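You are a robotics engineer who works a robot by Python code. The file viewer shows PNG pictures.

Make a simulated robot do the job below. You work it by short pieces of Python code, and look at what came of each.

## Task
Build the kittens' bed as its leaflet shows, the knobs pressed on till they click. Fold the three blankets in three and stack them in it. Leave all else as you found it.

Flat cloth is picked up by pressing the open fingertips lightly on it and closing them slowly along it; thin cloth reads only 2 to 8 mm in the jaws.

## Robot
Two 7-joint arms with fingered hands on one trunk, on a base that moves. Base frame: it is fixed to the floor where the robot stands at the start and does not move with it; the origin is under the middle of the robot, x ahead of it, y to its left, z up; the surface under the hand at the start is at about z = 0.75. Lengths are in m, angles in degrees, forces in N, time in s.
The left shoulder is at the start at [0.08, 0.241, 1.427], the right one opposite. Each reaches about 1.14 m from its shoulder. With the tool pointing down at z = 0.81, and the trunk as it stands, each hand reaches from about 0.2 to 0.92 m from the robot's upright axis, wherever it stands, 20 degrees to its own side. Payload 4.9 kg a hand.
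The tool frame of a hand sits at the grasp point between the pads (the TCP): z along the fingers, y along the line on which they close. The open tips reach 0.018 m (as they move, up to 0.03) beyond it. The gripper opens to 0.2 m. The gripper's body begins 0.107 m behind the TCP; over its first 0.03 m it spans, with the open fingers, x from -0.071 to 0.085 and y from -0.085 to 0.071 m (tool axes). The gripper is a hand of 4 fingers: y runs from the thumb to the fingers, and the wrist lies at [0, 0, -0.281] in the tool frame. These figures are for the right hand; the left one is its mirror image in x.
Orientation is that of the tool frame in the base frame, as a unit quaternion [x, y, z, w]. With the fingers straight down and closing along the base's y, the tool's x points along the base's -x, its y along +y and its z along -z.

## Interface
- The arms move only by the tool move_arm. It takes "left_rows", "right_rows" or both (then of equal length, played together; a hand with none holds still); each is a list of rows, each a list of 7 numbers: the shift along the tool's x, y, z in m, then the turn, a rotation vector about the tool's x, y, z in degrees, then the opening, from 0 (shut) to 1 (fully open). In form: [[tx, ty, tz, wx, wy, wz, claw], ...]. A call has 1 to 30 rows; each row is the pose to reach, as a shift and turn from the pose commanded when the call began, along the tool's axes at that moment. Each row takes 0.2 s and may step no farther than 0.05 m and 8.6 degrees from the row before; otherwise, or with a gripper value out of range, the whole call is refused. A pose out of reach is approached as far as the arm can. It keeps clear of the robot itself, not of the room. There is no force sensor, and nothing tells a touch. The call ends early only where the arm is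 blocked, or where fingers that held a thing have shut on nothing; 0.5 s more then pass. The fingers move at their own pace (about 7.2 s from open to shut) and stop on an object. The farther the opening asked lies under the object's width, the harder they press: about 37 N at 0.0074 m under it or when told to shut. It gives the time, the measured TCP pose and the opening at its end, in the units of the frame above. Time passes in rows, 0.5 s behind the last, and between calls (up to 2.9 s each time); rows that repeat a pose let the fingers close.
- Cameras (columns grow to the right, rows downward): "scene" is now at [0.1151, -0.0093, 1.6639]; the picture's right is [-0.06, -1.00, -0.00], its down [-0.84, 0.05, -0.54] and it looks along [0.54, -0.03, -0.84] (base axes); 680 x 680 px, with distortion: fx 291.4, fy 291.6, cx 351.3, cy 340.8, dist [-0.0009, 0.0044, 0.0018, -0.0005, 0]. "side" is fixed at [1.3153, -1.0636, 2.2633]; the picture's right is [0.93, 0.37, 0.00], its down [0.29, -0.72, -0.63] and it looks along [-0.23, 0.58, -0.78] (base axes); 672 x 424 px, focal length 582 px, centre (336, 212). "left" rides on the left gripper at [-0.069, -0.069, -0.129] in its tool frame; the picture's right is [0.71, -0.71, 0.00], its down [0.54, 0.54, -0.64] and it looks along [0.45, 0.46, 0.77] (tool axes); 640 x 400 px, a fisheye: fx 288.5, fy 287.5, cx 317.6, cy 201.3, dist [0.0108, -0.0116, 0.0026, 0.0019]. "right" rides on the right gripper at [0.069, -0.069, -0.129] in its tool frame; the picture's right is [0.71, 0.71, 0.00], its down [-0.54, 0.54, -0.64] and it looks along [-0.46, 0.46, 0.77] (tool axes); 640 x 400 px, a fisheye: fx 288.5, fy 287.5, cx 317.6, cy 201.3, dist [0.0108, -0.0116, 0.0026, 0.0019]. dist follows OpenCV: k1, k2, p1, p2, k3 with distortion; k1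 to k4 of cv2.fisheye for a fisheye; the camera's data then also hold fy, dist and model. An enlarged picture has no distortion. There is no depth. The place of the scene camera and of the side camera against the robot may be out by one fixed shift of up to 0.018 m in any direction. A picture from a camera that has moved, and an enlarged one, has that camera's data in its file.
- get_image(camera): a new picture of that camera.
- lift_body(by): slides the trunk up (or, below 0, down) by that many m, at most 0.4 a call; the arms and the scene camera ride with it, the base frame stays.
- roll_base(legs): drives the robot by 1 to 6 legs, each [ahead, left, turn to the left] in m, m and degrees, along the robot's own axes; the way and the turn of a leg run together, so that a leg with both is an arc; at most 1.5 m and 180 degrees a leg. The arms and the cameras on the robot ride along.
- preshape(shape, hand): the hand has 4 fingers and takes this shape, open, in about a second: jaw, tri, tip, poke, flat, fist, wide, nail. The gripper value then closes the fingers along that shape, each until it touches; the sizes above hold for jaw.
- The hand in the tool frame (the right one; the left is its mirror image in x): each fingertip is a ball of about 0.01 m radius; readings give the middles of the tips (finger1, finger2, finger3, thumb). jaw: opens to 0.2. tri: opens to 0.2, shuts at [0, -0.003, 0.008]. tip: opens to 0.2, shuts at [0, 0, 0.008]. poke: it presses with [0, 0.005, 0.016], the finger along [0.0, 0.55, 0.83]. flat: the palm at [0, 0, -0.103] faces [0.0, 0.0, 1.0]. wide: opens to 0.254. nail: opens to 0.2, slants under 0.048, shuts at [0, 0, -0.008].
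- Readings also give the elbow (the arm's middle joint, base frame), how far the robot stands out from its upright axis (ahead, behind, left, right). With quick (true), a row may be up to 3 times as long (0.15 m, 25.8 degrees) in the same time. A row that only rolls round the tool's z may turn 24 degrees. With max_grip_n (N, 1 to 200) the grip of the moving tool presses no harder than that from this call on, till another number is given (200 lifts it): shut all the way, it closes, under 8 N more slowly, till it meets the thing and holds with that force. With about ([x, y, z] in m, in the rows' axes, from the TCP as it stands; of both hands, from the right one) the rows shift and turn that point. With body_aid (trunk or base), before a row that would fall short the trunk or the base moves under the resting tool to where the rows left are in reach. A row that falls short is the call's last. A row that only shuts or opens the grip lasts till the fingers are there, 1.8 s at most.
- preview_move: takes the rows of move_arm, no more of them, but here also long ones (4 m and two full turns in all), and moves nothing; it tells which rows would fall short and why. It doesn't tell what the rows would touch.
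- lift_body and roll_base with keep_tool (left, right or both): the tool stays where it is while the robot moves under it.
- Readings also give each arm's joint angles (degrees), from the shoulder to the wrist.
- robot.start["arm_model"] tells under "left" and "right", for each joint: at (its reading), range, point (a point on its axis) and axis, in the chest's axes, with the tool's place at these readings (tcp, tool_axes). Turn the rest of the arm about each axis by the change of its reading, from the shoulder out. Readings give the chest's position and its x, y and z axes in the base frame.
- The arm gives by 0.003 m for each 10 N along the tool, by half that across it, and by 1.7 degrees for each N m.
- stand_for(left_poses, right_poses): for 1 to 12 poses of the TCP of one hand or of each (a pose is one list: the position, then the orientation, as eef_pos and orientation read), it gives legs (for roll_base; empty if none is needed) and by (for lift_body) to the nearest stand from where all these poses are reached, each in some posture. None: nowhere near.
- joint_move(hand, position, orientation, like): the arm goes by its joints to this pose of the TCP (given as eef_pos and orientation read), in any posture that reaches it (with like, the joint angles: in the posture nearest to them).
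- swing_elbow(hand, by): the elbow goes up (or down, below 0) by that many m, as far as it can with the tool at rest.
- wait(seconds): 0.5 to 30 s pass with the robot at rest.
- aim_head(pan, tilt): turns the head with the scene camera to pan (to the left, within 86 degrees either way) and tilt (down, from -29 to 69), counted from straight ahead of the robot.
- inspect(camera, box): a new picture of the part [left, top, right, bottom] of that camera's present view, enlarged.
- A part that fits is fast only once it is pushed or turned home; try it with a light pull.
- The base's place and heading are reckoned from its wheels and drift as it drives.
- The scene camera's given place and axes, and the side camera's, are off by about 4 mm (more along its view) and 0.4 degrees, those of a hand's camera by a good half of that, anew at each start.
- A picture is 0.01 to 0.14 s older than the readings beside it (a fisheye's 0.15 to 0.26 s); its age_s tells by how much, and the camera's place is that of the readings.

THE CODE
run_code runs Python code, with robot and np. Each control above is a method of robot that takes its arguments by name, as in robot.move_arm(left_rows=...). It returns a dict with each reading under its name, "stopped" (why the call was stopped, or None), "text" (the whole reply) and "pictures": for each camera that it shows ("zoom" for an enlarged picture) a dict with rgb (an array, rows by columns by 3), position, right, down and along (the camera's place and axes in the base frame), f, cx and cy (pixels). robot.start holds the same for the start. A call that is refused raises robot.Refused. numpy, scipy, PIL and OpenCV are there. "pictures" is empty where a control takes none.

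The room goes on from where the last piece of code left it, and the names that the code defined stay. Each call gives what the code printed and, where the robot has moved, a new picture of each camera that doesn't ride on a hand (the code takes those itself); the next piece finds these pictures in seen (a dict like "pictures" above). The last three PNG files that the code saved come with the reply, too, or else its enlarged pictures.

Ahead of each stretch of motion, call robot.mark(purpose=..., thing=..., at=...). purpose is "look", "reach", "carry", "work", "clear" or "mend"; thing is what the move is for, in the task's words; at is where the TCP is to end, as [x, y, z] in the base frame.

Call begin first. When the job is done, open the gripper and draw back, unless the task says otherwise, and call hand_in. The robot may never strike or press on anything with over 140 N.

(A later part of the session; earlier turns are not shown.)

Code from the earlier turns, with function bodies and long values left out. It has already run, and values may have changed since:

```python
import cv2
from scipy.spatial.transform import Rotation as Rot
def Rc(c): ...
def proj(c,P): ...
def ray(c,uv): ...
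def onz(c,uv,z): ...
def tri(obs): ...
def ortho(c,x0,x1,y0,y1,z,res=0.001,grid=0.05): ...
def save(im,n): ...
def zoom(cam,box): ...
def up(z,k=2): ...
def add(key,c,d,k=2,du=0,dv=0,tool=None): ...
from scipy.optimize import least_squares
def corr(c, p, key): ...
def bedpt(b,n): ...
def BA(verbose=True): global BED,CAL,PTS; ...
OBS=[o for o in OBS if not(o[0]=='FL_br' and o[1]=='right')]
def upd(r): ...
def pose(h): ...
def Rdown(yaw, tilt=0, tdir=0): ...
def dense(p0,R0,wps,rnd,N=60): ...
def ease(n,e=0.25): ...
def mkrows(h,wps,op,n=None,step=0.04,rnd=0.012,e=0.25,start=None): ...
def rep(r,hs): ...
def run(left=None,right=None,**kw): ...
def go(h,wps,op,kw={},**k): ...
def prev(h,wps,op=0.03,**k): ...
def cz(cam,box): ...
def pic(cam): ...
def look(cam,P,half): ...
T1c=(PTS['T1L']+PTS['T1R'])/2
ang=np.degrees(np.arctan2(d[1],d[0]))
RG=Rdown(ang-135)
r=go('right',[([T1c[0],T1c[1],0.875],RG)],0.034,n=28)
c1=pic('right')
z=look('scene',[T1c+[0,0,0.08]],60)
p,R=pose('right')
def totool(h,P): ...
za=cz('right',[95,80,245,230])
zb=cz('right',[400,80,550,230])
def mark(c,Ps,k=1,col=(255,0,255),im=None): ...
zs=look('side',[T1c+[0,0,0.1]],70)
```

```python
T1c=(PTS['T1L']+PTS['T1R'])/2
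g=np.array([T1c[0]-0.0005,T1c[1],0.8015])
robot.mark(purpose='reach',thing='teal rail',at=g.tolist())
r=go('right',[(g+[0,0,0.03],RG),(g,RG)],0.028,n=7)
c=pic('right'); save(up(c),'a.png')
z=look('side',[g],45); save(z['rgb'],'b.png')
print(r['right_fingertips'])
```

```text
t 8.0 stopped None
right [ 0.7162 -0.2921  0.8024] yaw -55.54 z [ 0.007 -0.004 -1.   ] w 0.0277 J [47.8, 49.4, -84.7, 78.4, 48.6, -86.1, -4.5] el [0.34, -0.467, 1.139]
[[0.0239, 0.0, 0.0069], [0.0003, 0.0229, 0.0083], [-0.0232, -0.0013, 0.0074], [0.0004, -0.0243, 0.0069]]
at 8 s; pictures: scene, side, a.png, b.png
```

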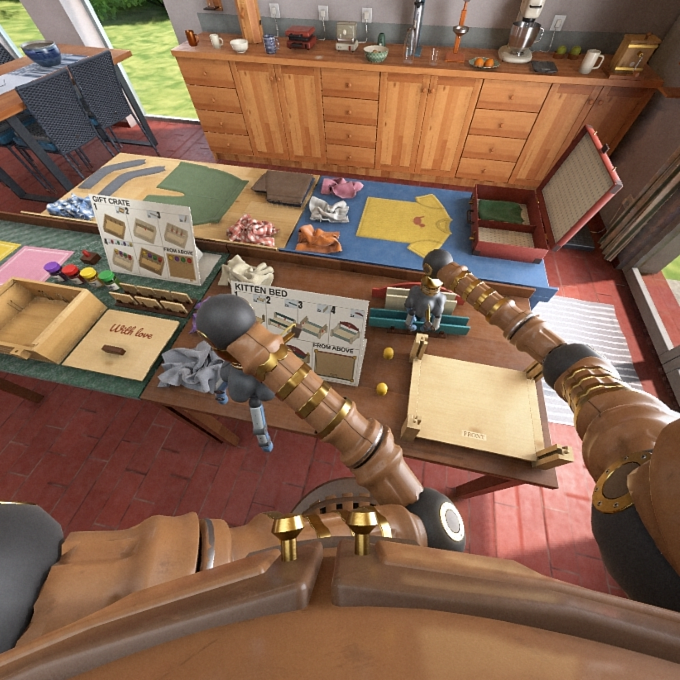

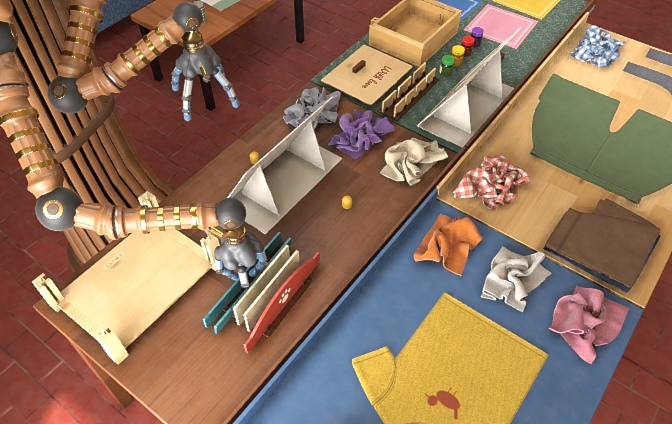

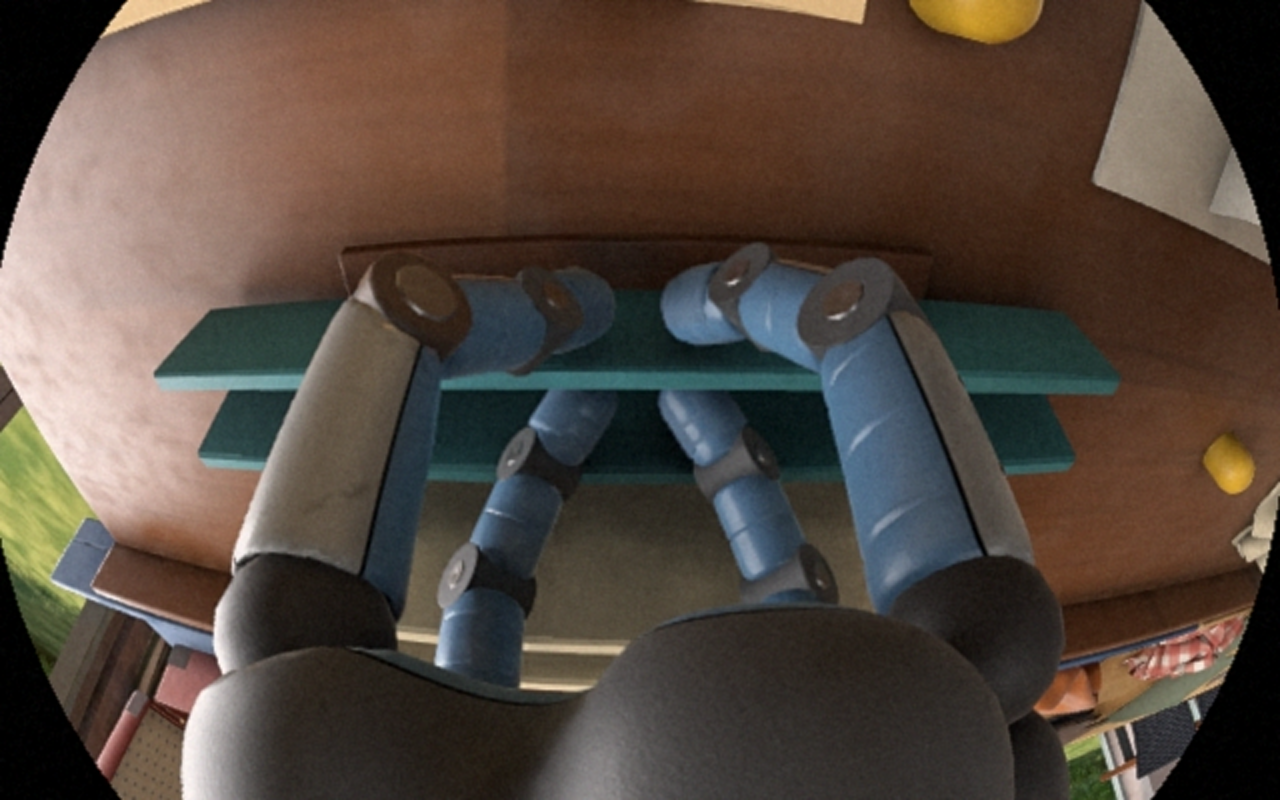

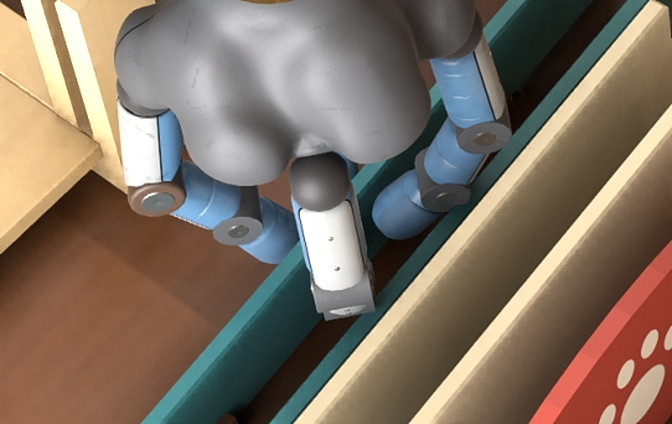

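```python
za=cz('right',[60,110,190,240]); zb=cz('right',[450,80,620,250])
save(mark(za,list(PTS.values()),2),'a.png');save(mark(zb,list(PTS.values()),2),'b.png')
r=run(right=[[0,0,0,0,0,0,0]],max_grip_n=25)
print(r['text'])
```

```text
t 10.2 stopped None
right [ 0.7157 -0.2917  0.8031] yaw -55.54 z [ 0.005 -0.003 -1.   ] w 0.0151 J [47.9, 49.3, -84.7, 78.7, 48.7, -86.4, -4.3] el [0.34, -0.467, 1.138]
t: 10.2
left_eef_pos: [0.3762, 0.1542, 1.0282]
left_orientation: [0.0, 1.0, 0.001, -0.002]
left_gripper_width: 0.1999
left_shape: jaw
left_fingertips: [[-0.1105, 0.0001, 0.0091], [0.0, 0.1097, 0.0075], [0.1098, 0.0003, 0.0075], [0.0004, -0.11, 0.0085]]
left_joint angles: [86.7, -53.2, -79.8, 146.9, -60.5, -115.1, 39.8]
left_elbow: [0.1, -0.114, 1.153]
right_eef_pos: [0.7157, -0.2917, 0.8031]
right_orientation: [0.466, 0.885, 0.0, 0.003]
right_gripper_width: 0.0151
right_shape: jaw
right_fingertips: [[0.0103, -0.0024, 0.0053], [-0.0027, 0.0144, 0.0056], [-0.0143, 0.0032, 0.0058], [-0.0001, -0.013, 0.0059]]
right_joint angles: [47.9, 49.3, -84.7, 78.7, 48.7, -86.4, -4.3]
right_elbow: [0.34, -0.467, 1.138]
right joints allow a turn about the tool's z of: [200.0, -180.0]
trunk travel left (down, up): [-0.445, 0.395]
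robot x, y, heading: [-0.0015, -0.0029, -0.1]
stands out: [0.79, 0.3, 0.33, 0.56]
chest position: [0.005, -0.0029, 1.4268]
chest axes: [[1.0, 0.0, -0.0035], [0.0, 1.0, 0.002], [0.0035, -0.002, 1.0]]
head pan, tilt: [-3.4, 57.4]
at 10 s; pictures: scene, side, a.png, b.png
```

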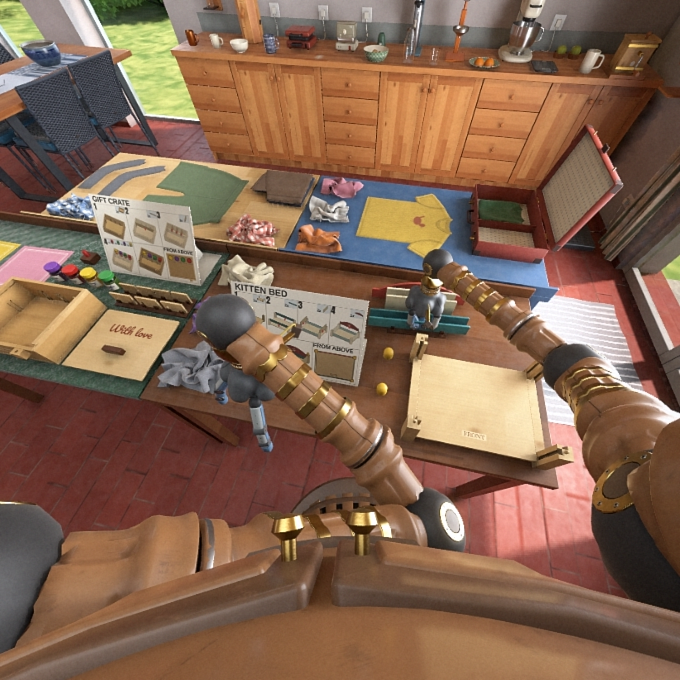

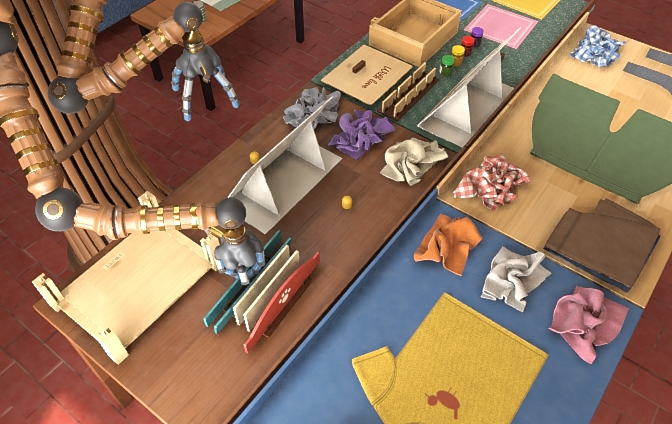

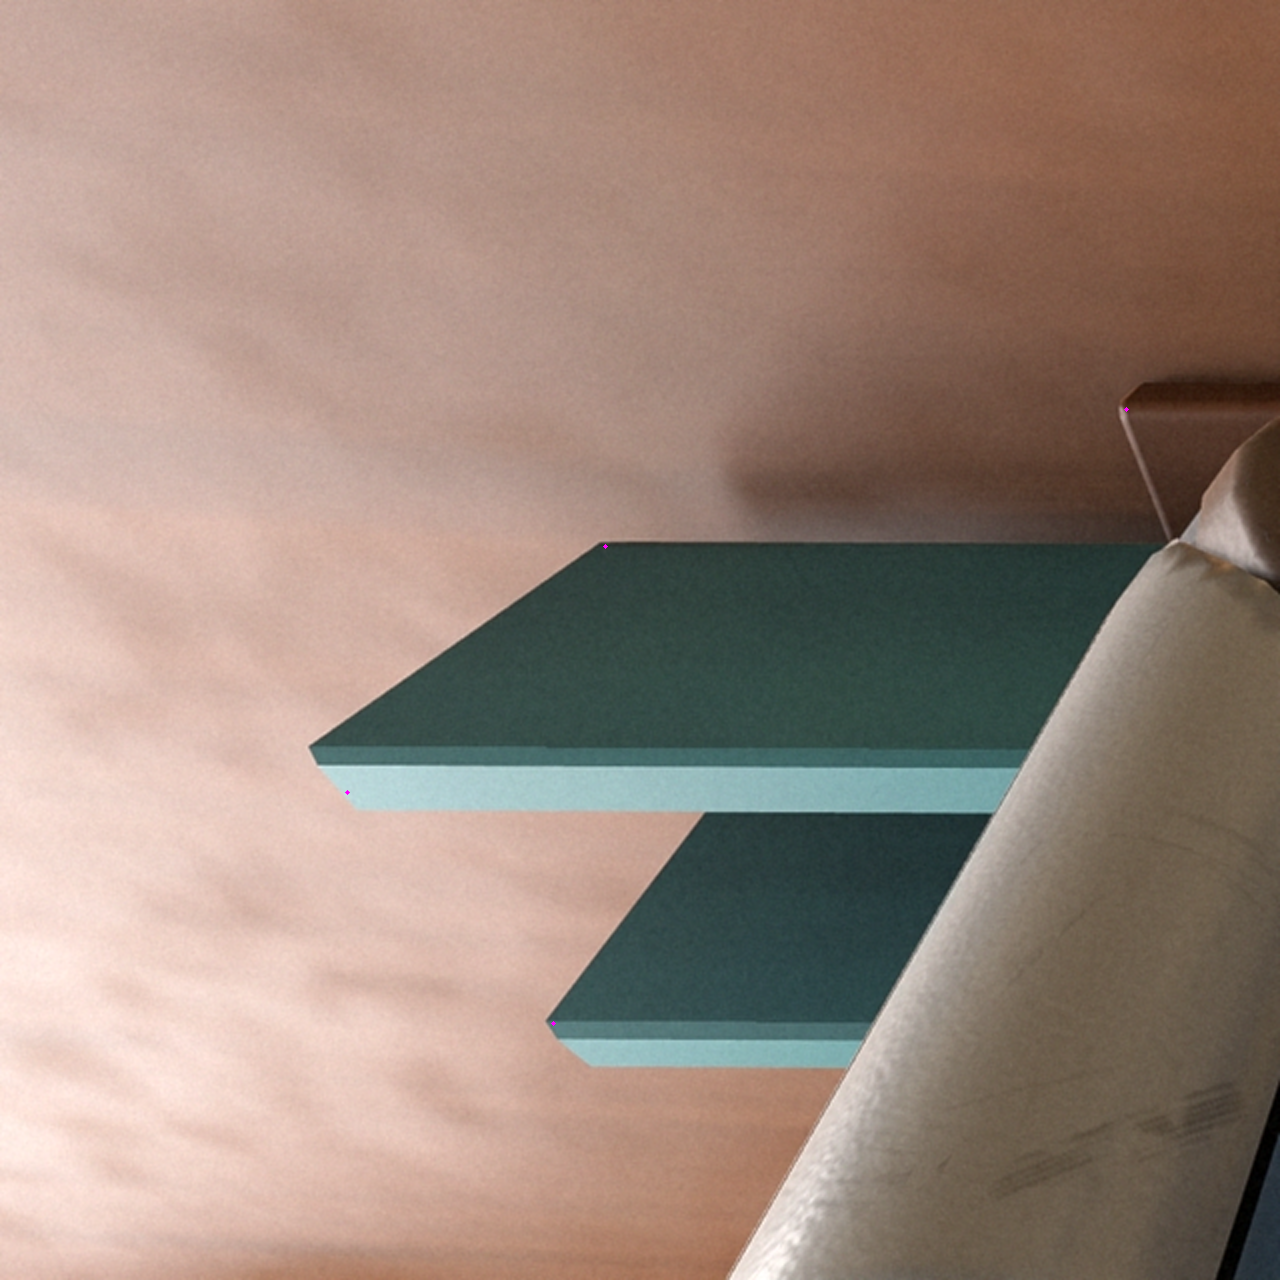

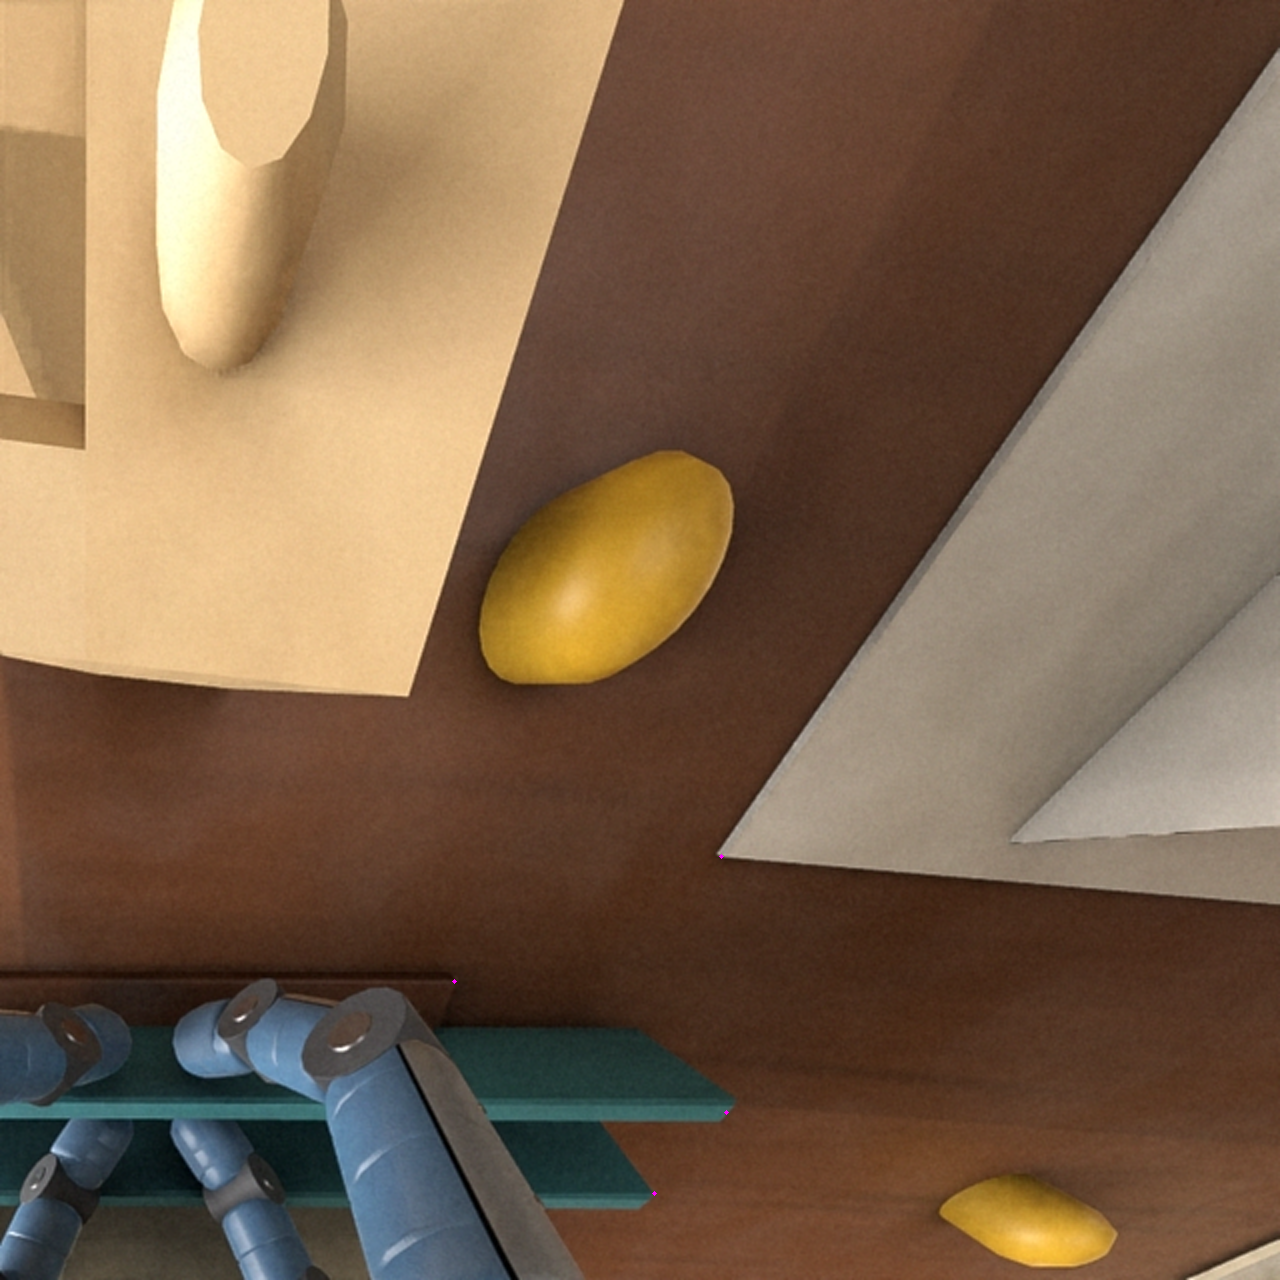

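```python
add('right',za['raw'],dict(T1R=(336,788),T1RB=(601,542),rackFR=(1122,408)))
add('right',zb['raw'],dict(T1L=(727,1113),rackFL=(452,981),leafBR=(718,853),BL_bl=(409,696)))
OBS=[o for o in OBS if o[0] not in('thP','f1P')]
BA()
def bedxy(X,Y,z):
    c,s=np.cos(BED[2]),np.sin(BED[2]); return np.array([BED[0]+c*X-s*Y,BED[1]+s*X+c*Y,z])
def tobed(P):
    P=np.atleast_2d(P);c,s=np.cos(BED[2]),np.sin(BED[2]);dx=P[:,0]-BED[0];dy=P[:,1]-BED[1]; return np.stack([c*dx+s*dy,-s*dx+c*dy,P[:,2]],1)
byaw=np.degrees(BED[2]); RB=Rdown(byaw+90-135)
tgt=bedxy(BED[3],0,0.941)
robot.mark(purpose='carry',thing='teal rail',at=bedxy(BED[3],0,0.824).tolist())
p,_=pose('right')
r=go('right',[(p+[0,0,0.06],RG),([0.70,-0.33,0.955],RG),(tgt+[0.02,0.01,0.014],RB),(tgt,RB)],0.0,n=18,rnd=0.015)
print(r['right_fingertips'])
c=pic('right'); save(up(c),'a.png')
```

```text
scene [ -3.4  -3.5 -13.2] [0.1  0.11 0.06]
side [ -0.6   1.4 -11.4] [-0.02 -0.08 -0.13]
right [-0.1 -1.2 -1.6] [ 0.17 -0.29  0.03]
left [ 0. -0. -0.] [-0. -0.  0.]
bed [ 0.4187 -0.413  -0.2679  0.135   0.1903  0.0179  0.747   0.13    0.0114] -15.34704829883114 sd [0.001  0.0011 0.0025 0.0003 0.0005 0.0001 0.0025 0.0007 0.0008]
C1L [ 0.8105 -0.1828  0.8502]
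C1R [ 0.7647 -0.428   0.8507]
C2L [ 0.8458 -0.1894  0.85  ]
C2R [ 0.8003 -0.4343  0.8509]
RL [ 0.8912 -0.1432  0.8023]
RR [ 0.8253 -0.495   0.8037]
T1L [ 0.7499 -0.1161  0.8026]
T1R [ 0.6835 -0.4685  0.8033]
T1RB [ 0.6792 -0.4694  0.7575]
T2L [ 0.7854 -0.1228  0.8028]
T2R [ 0.7191 -0.475   0.8031]
labbl [ 0.3352 -0.354   0.7779]
labbr [ 0.3171 -0.4215  0.7778]
labfl [ 0.3185 -0.3493  0.7781]
labfr [ 0.2998 -0.4165  0.7778]
leafBR [ 0.6904 -0.105   0.7489]
rackFL [ 0.7174 -0.1811  0.7513]
rackFR [ 0.6762 -0.3967  0.7528]
rms 0.6401875570467485 [('T1R', 'right', array([ 0.8, -2. ])), ('T2R', 'right', array([ 0.7, -1.5])), ('leafBR', 'right', array([-0.1,  2.6])), ('FR_peg', 'scene', array([-1.6, -0.4])), ('FL_peg', 'scene', array([ 3.4, -2.2])), ('BL_br', 'right', array([1.1, 1.3])), ('BL_br0', 'right', array([-0.3,  1.7])), ('T1R', 'right', array([1.2, 1.3])), ('leafBR', 'right', array([1.9, 1.3]))]
t 14.2 stopped None
right [ 0.5479 -0.4478  0.9409] yaw -60.67 z [-0.004  0.    -1.   ] w 0.0154 J [82.9, 58.3, -94.6, 112.4, 58.9, -98.1, -0.6] el [0.168, -0.611, 1.189]
[[0.0107, -0.0023, 0.0057], [-0.0029, 0.0127, 0.0059], [-0.0136, 0.0021, 0.0066], [0.0001, -0.0137, 0.0059]]
at 14 s; pictures: scene, side, a.png
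```

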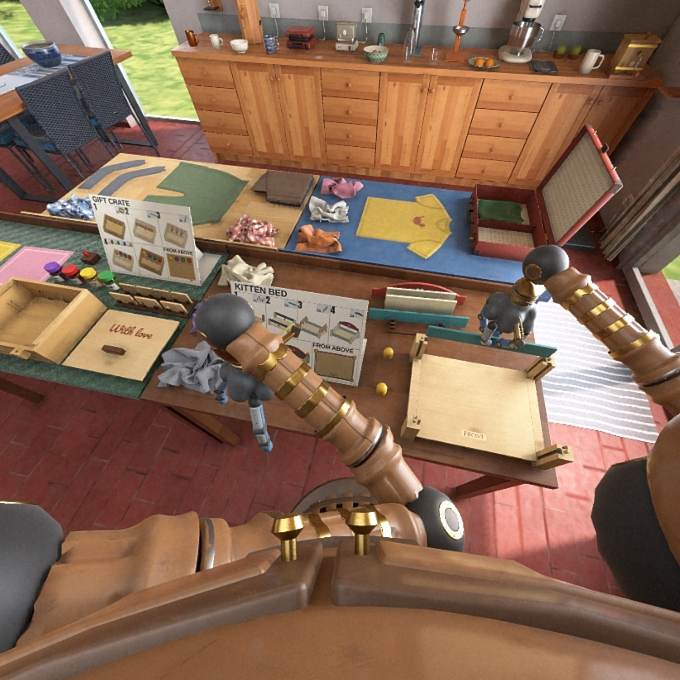

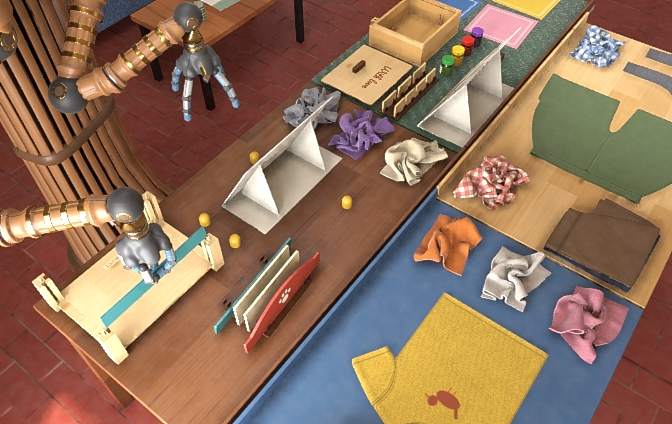

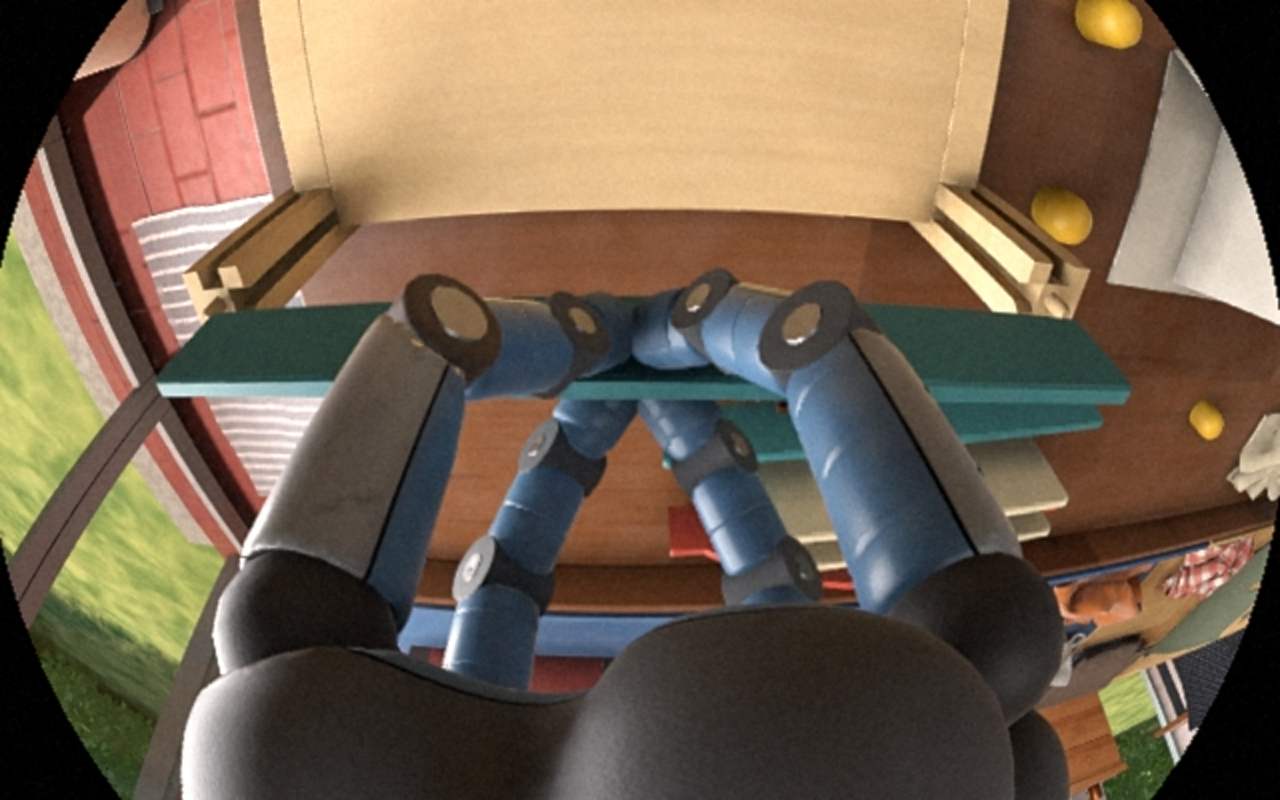

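```python
def bedpts(posts=('BL','BR','FL','FR')): return [bedpt(BED,p+'_'+k) for p in posts for k in('bl','br','fl','fr','peg')]
def boxat(cam,P,half,c=None):
    c=c or pic(cam); u,v=proj(c,P).mean(0); return cz(cam,[u-half,v-half,u+half,v+half])
def pair(a,b): return np.concatenate([a,b],1)
ER=bedxy(BED[3],-0.18,0.905); EL=bedxy(BED[3],0.18,0.905)
hR=cz('right',[70,110,180,220]); hL=cz('right',[465,105,575,215])
sR=look('scene',[ER],22); sL=look('scene',[EL],22)
dR=look('side',[ER],32); dL=look('side',[EL],32)
save(pair(mark(hR,bedpts()),mark(hL,bedpts())),'a.png'); save(pair(mark(sL,bedpts()),mark(sR,bedpts())),'b.png'); save(pair(mark(dR,bedpts()),mark(dL,bedpts())),'c.png')
```

```text
at 14 s; pictures: a.png, b.png, c.png
```

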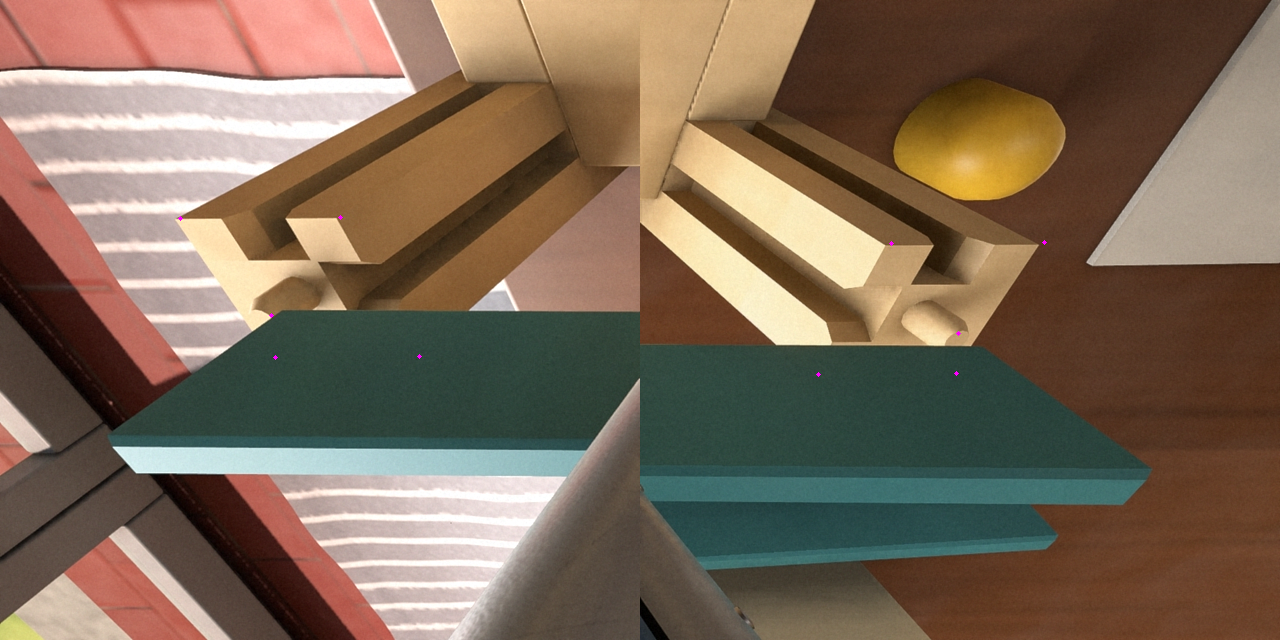

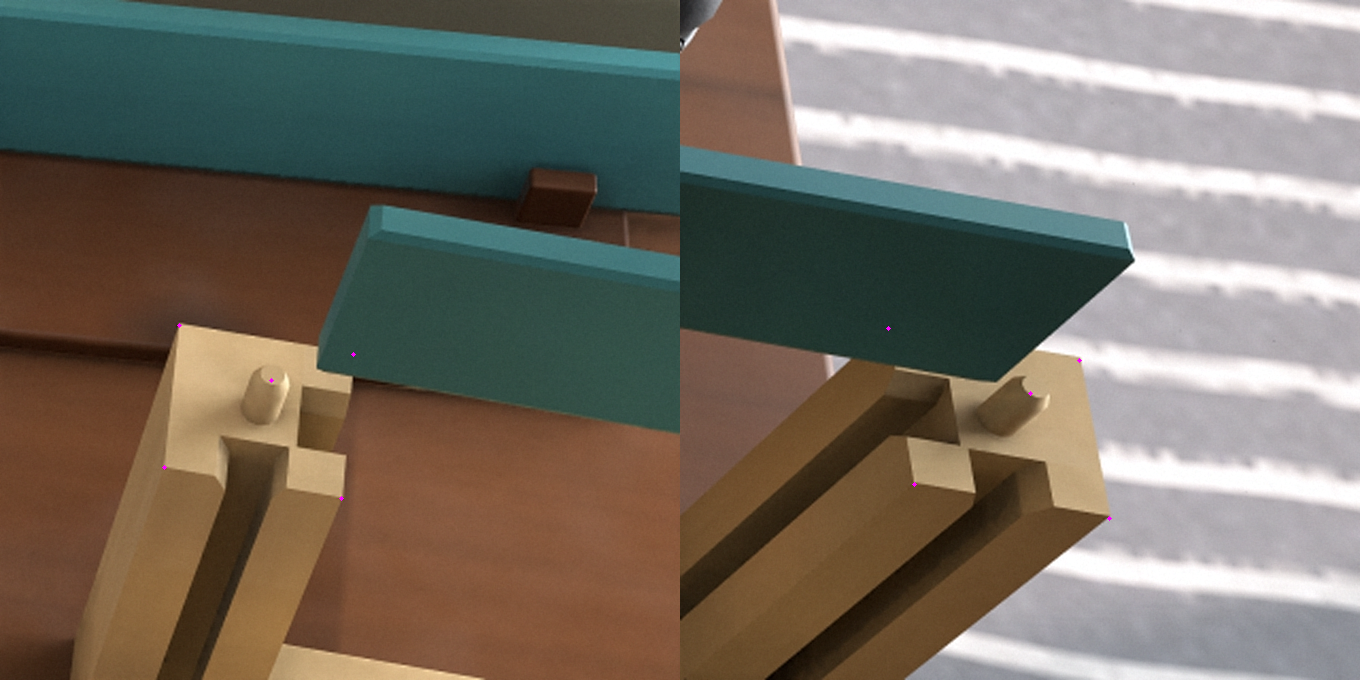

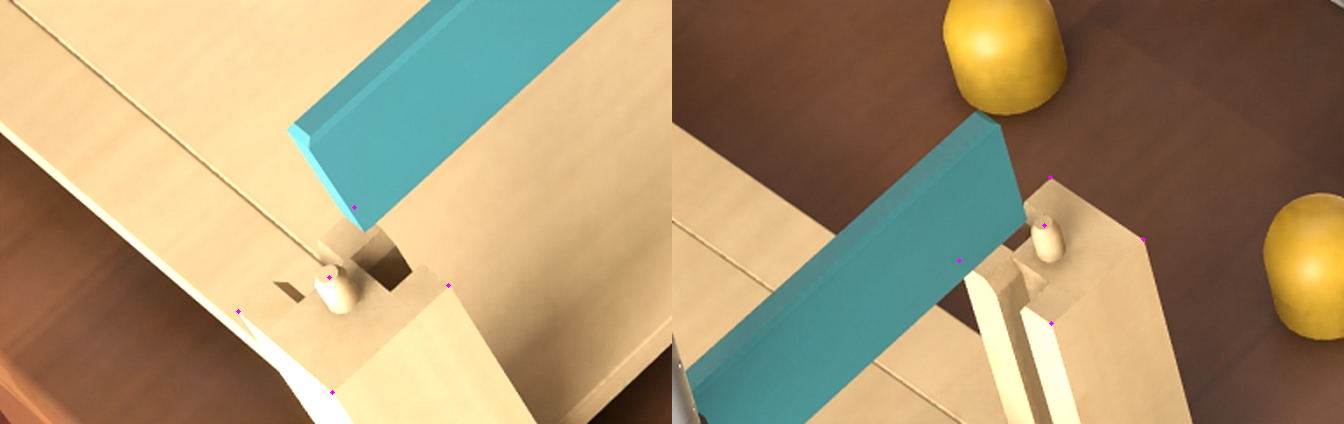

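```python
add('right',hR['raw'],{'BR_fr':(180,218),'BR_fl':(339,218)},k=1)
add('right',hL['raw'],{'BL_fl':(398,244),'BL_fr':(251,245),'leafBR':(449,264)},k=1)
add('scene',sL['raw'],{'BL_bl':(181,324),'BL_fl':(165,467),'BL_fr':(342,498)},k=1)
add('scene',sR['raw'],{'BR_br':(400,358),'BR_fr':(430,517),'BR_fl':(234,483)},k=1)
add('side',dR['raw'],{'BR_fr':(239,311),'BR_br':(333,391),'BR_bl':(448,285)},k=1)
add('side',dL['raw'],{'BL_fl':(379,178),'BL_bl':(472,239),'BL_br':(380,322)},k=1)
OBS=[o for o in OBS if not o[0].endswith('peg')]
BA()
def rc(c,k): return corr(c['raw'],CAL[k],k)
zt=BED[6]+BED[7]
for uv in[(216,368),(268,379),(278,444),(227,437),(288,449),(366,461),(373,508),(294,492)]: print('BR',tobed(onz(rc(sR,'scene'),uv,zt)).round(4))
for uv in[(303,386),(350,393),(345,455),(298,447),(220,435),(288,447),(286,488),(215,476)]: print('BL',tobed(onz(rc(sL,'scene'),uv,zt)).round(4))
def fitboard(obs,c0,yaw0,dims,sd=(0.0007,0.002,0.002)):
    # obs: (cam,uv,(sx,sy,sz),(ox,oy,oz)) ; local X thick, Y long, Z up, origin mid bottom
    def pt(x,s,o): 
        R=Rot.from_euler('zyx',x[3:6][[0,1,2]]); R=Rot.from_euler('ZYX',x[3:6])
        return x[:3]+R.apply(np.array([s[0]*x[6]/2,s[1]*x[7]/2,s[2]*x[8]])+o)
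    def res(x): return np.concatenate([(proj(c,pt(x,s,np.array(o)))[0]-uv)/(c['f']/np.linalg.norm(c['position']-x[:3])*0.0004) for c,uv,s,o in obs]+[(x[6:]-dims)/np.array(sd),[x[4]/0.1]])
    s=least_squares(res,np.concatenate([c0,[yaw0,0,0],dims]),x_scale=0.01); x=s.x
    print('mid bottom',x[:3].round(4),'yaw,lean,pitch',np.degrees(x[3:6]).round(2),'dims',x[6:].round(4),'res',s.fun.round(1))
    for sy in(1,-1): print('bottom end',sy,tobed(pt(x,(0,sy,0),np.zeros(3))).round(4),'top',tobed(pt(x,(0,sy,1),np.zeros(3))).round(4))
    return x
O=(0,0,0);CH=(0,0,-0.0015)
xb=fitboard([(rc(hR,'right'),(279,310),(-1,-1,0),O),(rc(sR,'scene'),(315,381),(-1,-1,0),O),(rc(hL,'right'),(348,348),(-1,1,0),O),(rc(sL,'scene'),(318,368),(-1,1,0),O),
 (rc(hR,'right'),(110,433),(-1,-1,1),CH),(rc(sR,'scene'),(454,261),(-1,-1,1),CH),(rc(hL,'right'),(510,468),(-1,1,1),CH),(rc(sL,'scene'),(367,235),(-1,1,1),CH),
 (rc(dR,'side'),(363,231),(1,-1,0),O),(rc(dL,'side'),(354,219),(1,1,0),O),(rc(dR,'side'),(289,130),(-1,-1,1),CH)],bedxy(BED[3],0,0.895),BED[2],np.array([0.008,0.361,0.047]),sd=(0.002,0.005,0.005))
```

```text
scene [ -4.2  -5.2 -12.7] [0.08 0.03 0.01]
side [ -0.8   0.7 -10.6] [-0.01 -0.09 -0.22]
right [-1.  -1.2 -1.7] [ 0.21 -0.18 -0.08]
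left [-0.  0. -0.] [ 0. -0. -0.]
Traceback (most recent call last):
  File "code17", line 9, in <module>
    BA()
    ~~^^
  File "code8", line 44, in BA
    cov=np.linalg.inv(s.jac.T@s.jac)
numpy.linalg.LinAlgError: Singular matrix
at 14 s; pictures: none, as the robot has not moved
```

```python
BED[8]=0.013
print(BED.round(4),np.degrees(BED[2]))
def rc(c,k): return corr(c['raw'],CAL[k],k)
zt=BED[6]+BED[7]
for uv in[(216,368),(268,379),(278,444),(227,437),(288,449),(366,461),(373,508),(294,492)]: print('BR',tobed(onz(rc(sR,'scene'),uv,zt)).round(4))
for uv in[(303,386),(350,393),(345,455),(298,447),(220,435),(288,447),(286,488),(215,476)]: print('BL',tobed(onz(rc(sL,'scene'),uv,zt)).round(4))
def bpt(x,s,o=(0,0,0)):
    return x[:3]+Rot.from_euler('ZYX',x[3:6]).apply(np.array([s[0]*x[6]/2,s[1]*x[7]/2,s[2]*x[8]])+np.array(o))
def fitboard(obs,c0,yaw0,dims,sd=(0.0005,0.001,0.001)):
    def res(x): return np.concatenate([(proj(c,bpt(x,s,o))[0]-uv)/(c['f']/np.linalg.norm(c['position']-x[:3])*0.0004) for c,uv,s,o in obs]+[(x[6:]-dims)/np.array(sd),[x[4]/0.1]])
    s=least_squares(res,np.concatenate([c0,[yaw0,0,0],dims]),x_scale=0.01); x=s.x
    print('mid bottom',x[:3].round(4),'yaw,lean,pitch',np.degrees(x[3:6]).round(2),'dims',x[6:].round(4),'res',s.fun.round(1))
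    for sy in(1,-1): print('bottom end',sy,tobed(bpt(x,(0,sy,0))).round(4),'top',tobed(bpt(x,(0,sy,1))).round(4))
    return x
O=(0,0,0);CH=(0,0,-0.0015)
xb=fitboard([(rc(hR,'right'),(279,310),(-1,-1,0),O),(rc(sR,'scene'),(315,381),(-1,-1,0),O),(rc(hL,'right'),(348,348),(-1,1,0),O),(rc(sL,'scene'),(318,368),(-1,1,0),O),
 (rc(hR,'right'),(110,433),(-1,-1,1),CH),(rc(sR,'scene'),(454,261),(-1,-1,1),CH),(rc(hL,'right'),(510,468),(-1,1,1),CH),(rc(sL,'scene'),(367,235),(-1,1,1),CH),
 (rc(dR,'side'),(363,231),(1,-1,0),O),(rc(dL,'side'),(354,219),(1,1,0),O),(rc(dR,'side'),(289,130),(-1,-1,1),CH)],bedxy(BED[3],0,0.895),BED[2],np.array([0.008,0.361,0.047]),sd=(0.002,0.005,0.005))
```

```text
[ 0.4186 -0.4141 -0.2664  0.1351  0.1903  0.0179  0.7467  0.1302  0.013 ] -15.265211967103408
BR [[ 0.1435 -0.1724  0.8769]]
BR [[ 0.143  -0.1821  0.8769]]
BR [[ 0.1281 -0.1819  0.8769]]
BR [[ 0.1277 -0.1724  0.8769]]
BR [[ 0.1273 -0.1836  0.8769]]
BR [[ 0.1276 -0.1981  0.8769]]
BR [[ 0.117  -0.1978  0.8769]]
BR [[ 0.1176 -0.1834  0.8769]]
BL [[0.1428 0.1821 0.8769]]
BL [[0.143  0.1725 0.8769]]
BL [[0.1276 0.1725 0.8769]]
BL [[0.1275 0.182  0.8769]]
BL [[0.1272 0.1979 0.8769]]
BL [[0.1271 0.184  0.8769]]
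BL [[0.1171 0.1837 0.8769]]
BL [[0.1171 0.1981 0.8769]]
mid bottom [ 0.5484 -0.4467  0.9   ] yaw,lean,pitch [-15.34   1.82   0.85] dims [0.0086 0.3621 0.0446] res [ 0.2  0.8  1.2  1.7 -1.5 -1.  -0.5 -1.   0.3  2.1 -0.5  1.4 -0.1  0.4
  0.9  0.9  1.2 -0.7  1.  -2.3 -0.8  0.1  0.3  0.2 -0.5  0.3]
bottom end 1 [[0.1342 0.1838 0.9026]] top [[0.1356 0.1831 0.9472]]
bottom end -1 [[ 0.1335 -0.1783  0.8973]] top [[ 0.1349 -0.1789  0.9419]]
at 14 s; pictures: none, as the robot has not moved
```

```python
def bvec(X,Y,Z): 
    c,s=np.cos(BED[2]),np.sin(BED[2]); return np.array([c*X-s*Y,s*X+c*Y,Z])
def nudge(h,ds,op,n=None,rot=None,kw={},**k):
    p,R=pose(h); ds=np.atleast_2d(ds)
    R1=R if rot is None else Rot.from_rotvec(rot,degrees=True)*R
    return go(h,[(p+d,R1) for d in ds],op,n=n,kw=kw,**{'rnd':0.002,**k})
r=nudge('right',[bvec(0.0012,-0.002,-0.012),bvec(0.0012,-0.002,-0.022)],0,n=5)
def ends(PA,PB,hb=None):
    global hR,hL,sR,sL,dR,dL
    c=pic('right'); 
    hR=boxat('right',[PA],45,c); hL=boxat('right',[PB],45,c)
    sR=look('scene',[PA],20); sL=look('scene',[PB],20)
    dR=look('side',[PA],28); dL=look('side',[PB],28)
    save(pair(mark(hR,bedpts()),mark(hL,bedpts())),'a.png'); save(pair(mark(sL,bedpts()),mark(sR,bedpts())),'b.png'); save(pair(mark(dR,bedpts()),mark(dL,bedpts())),'c.png')
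ends(bedxy(BED[3],-0.18,0.89),bedxy(BED[3],0.18,0.89))
```

```text
t 15.7 stopped None
right [ 0.5489 -0.4494  0.919 ] yaw -60.67 z [-0.005  0.003 -1.   ] w 0.016 J [83.2, 57.1, -96.1, 110.7, 57.2, -96.4, -1.8] el [0.165, -0.607, 1.18]
at 16 s; pictures: scene, side, a.png, b.png, c.png
```

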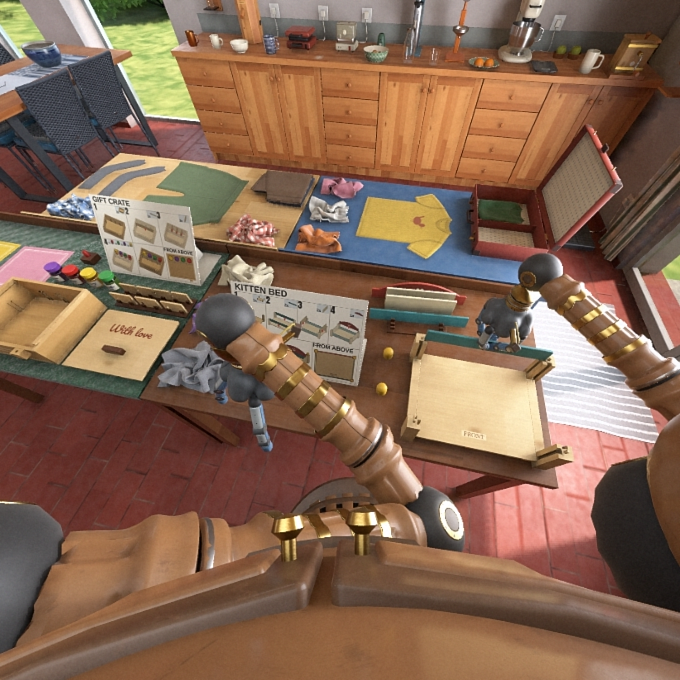

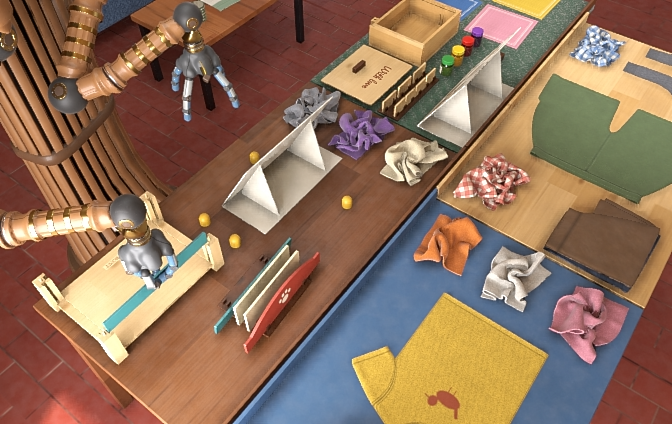

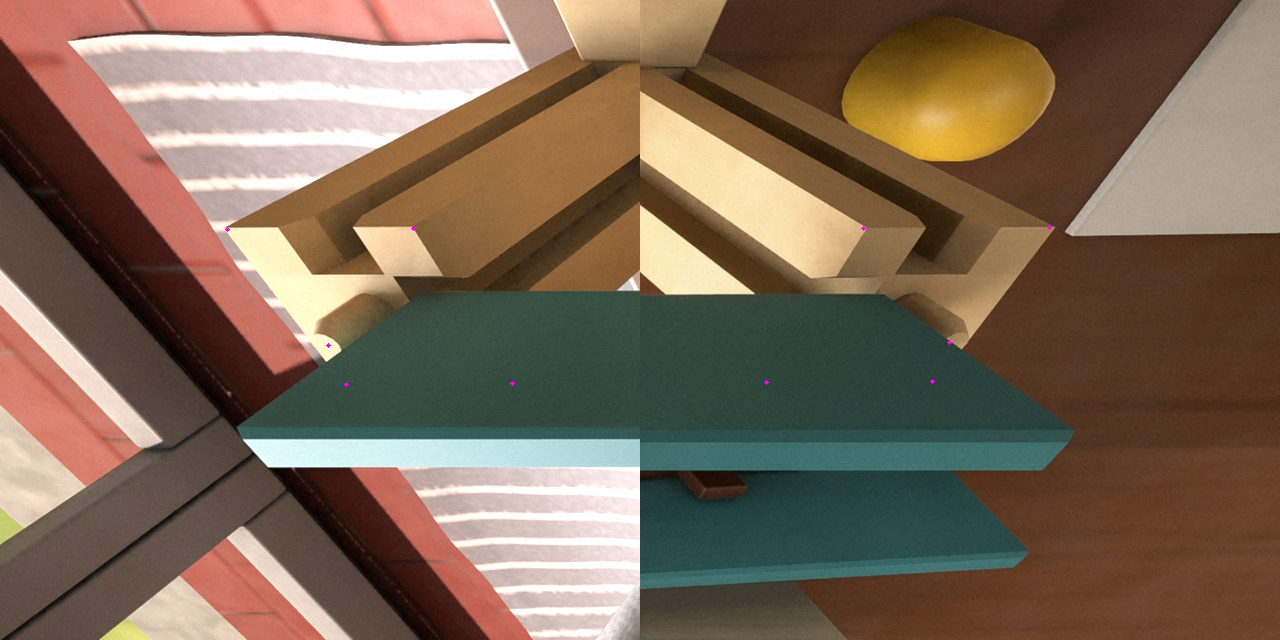

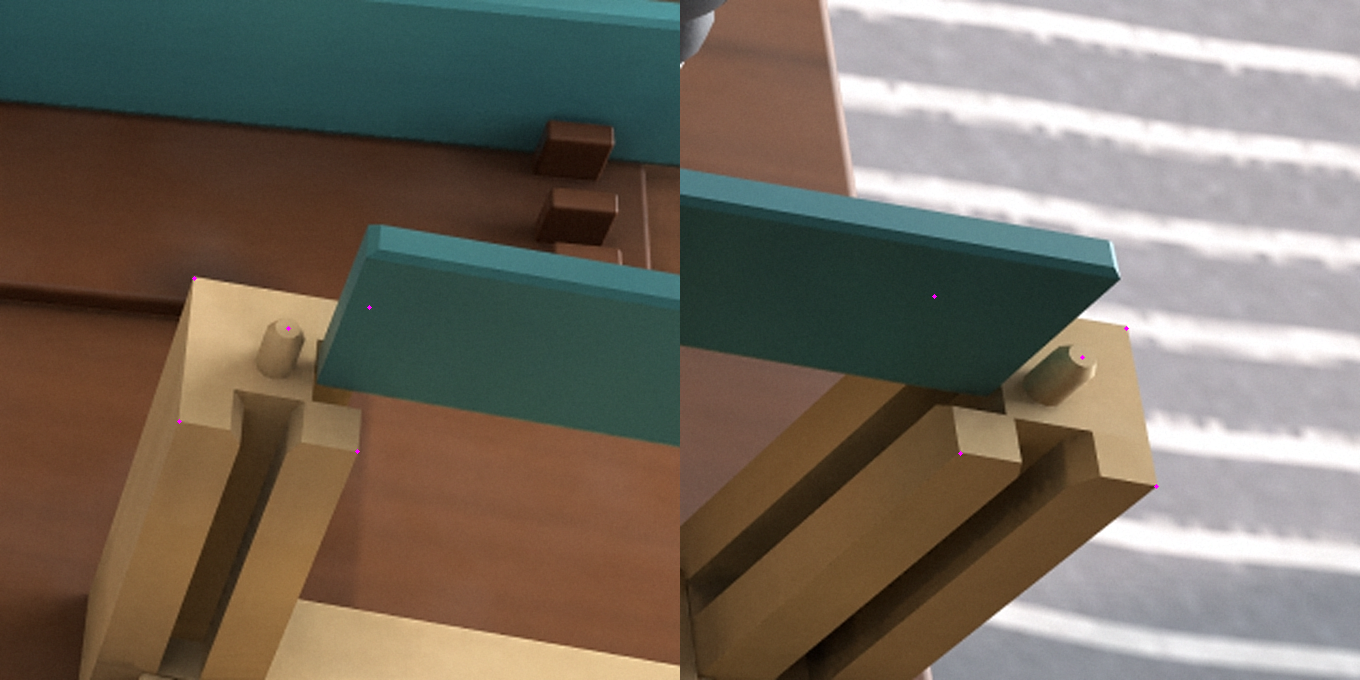

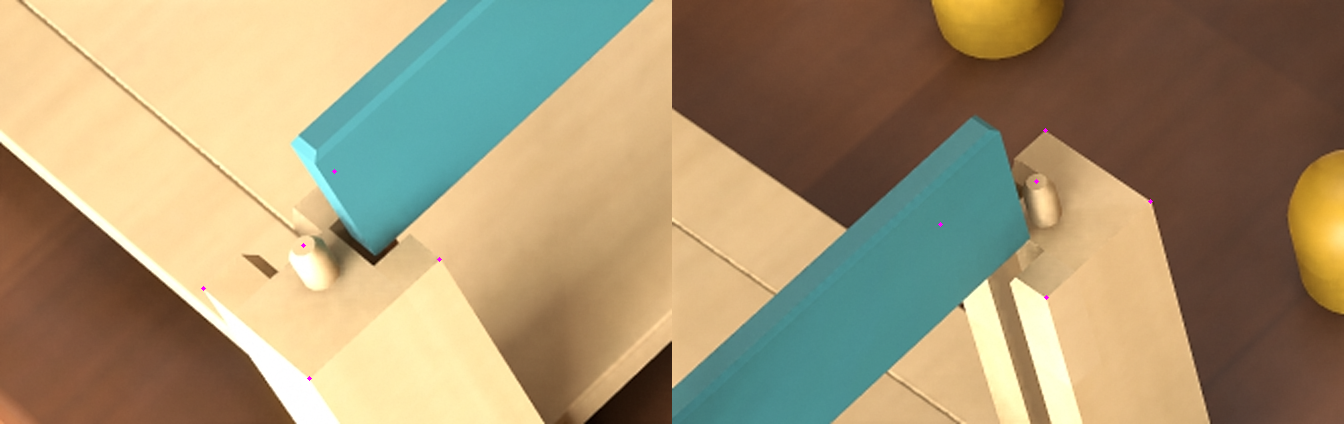

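```python
robot.mark(purpose='work',thing='teal rail',at=bedxy(BED[3],0,0.819).tolist())
r=nudge('right',[bvec(0,-0.0007,-0.002),bvec(0,-0.0007,-0.014)],0,n=4)
sR=look('scene',[bedxy(BED[3],-0.18,0.89)],20); sL=look('scene',[bedxy(BED[3],0.18,0.89)],20)
save(pair(mark(sL,bedpts()),mark(sR,bedpts())),'b.png')
```

```text
t 17.0 stopped None
right [ 0.5488 -0.4505  0.9055] yaw -60.77 z [ 0.001  0.002 -1.   ] w 0.016 J [83.7, 56.3, -97.2, 109.9, 55.8, -95.1, -2.4] el [0.161, -0.603, 1.174]
at 17 s; pictures: scene, side, b.png
```

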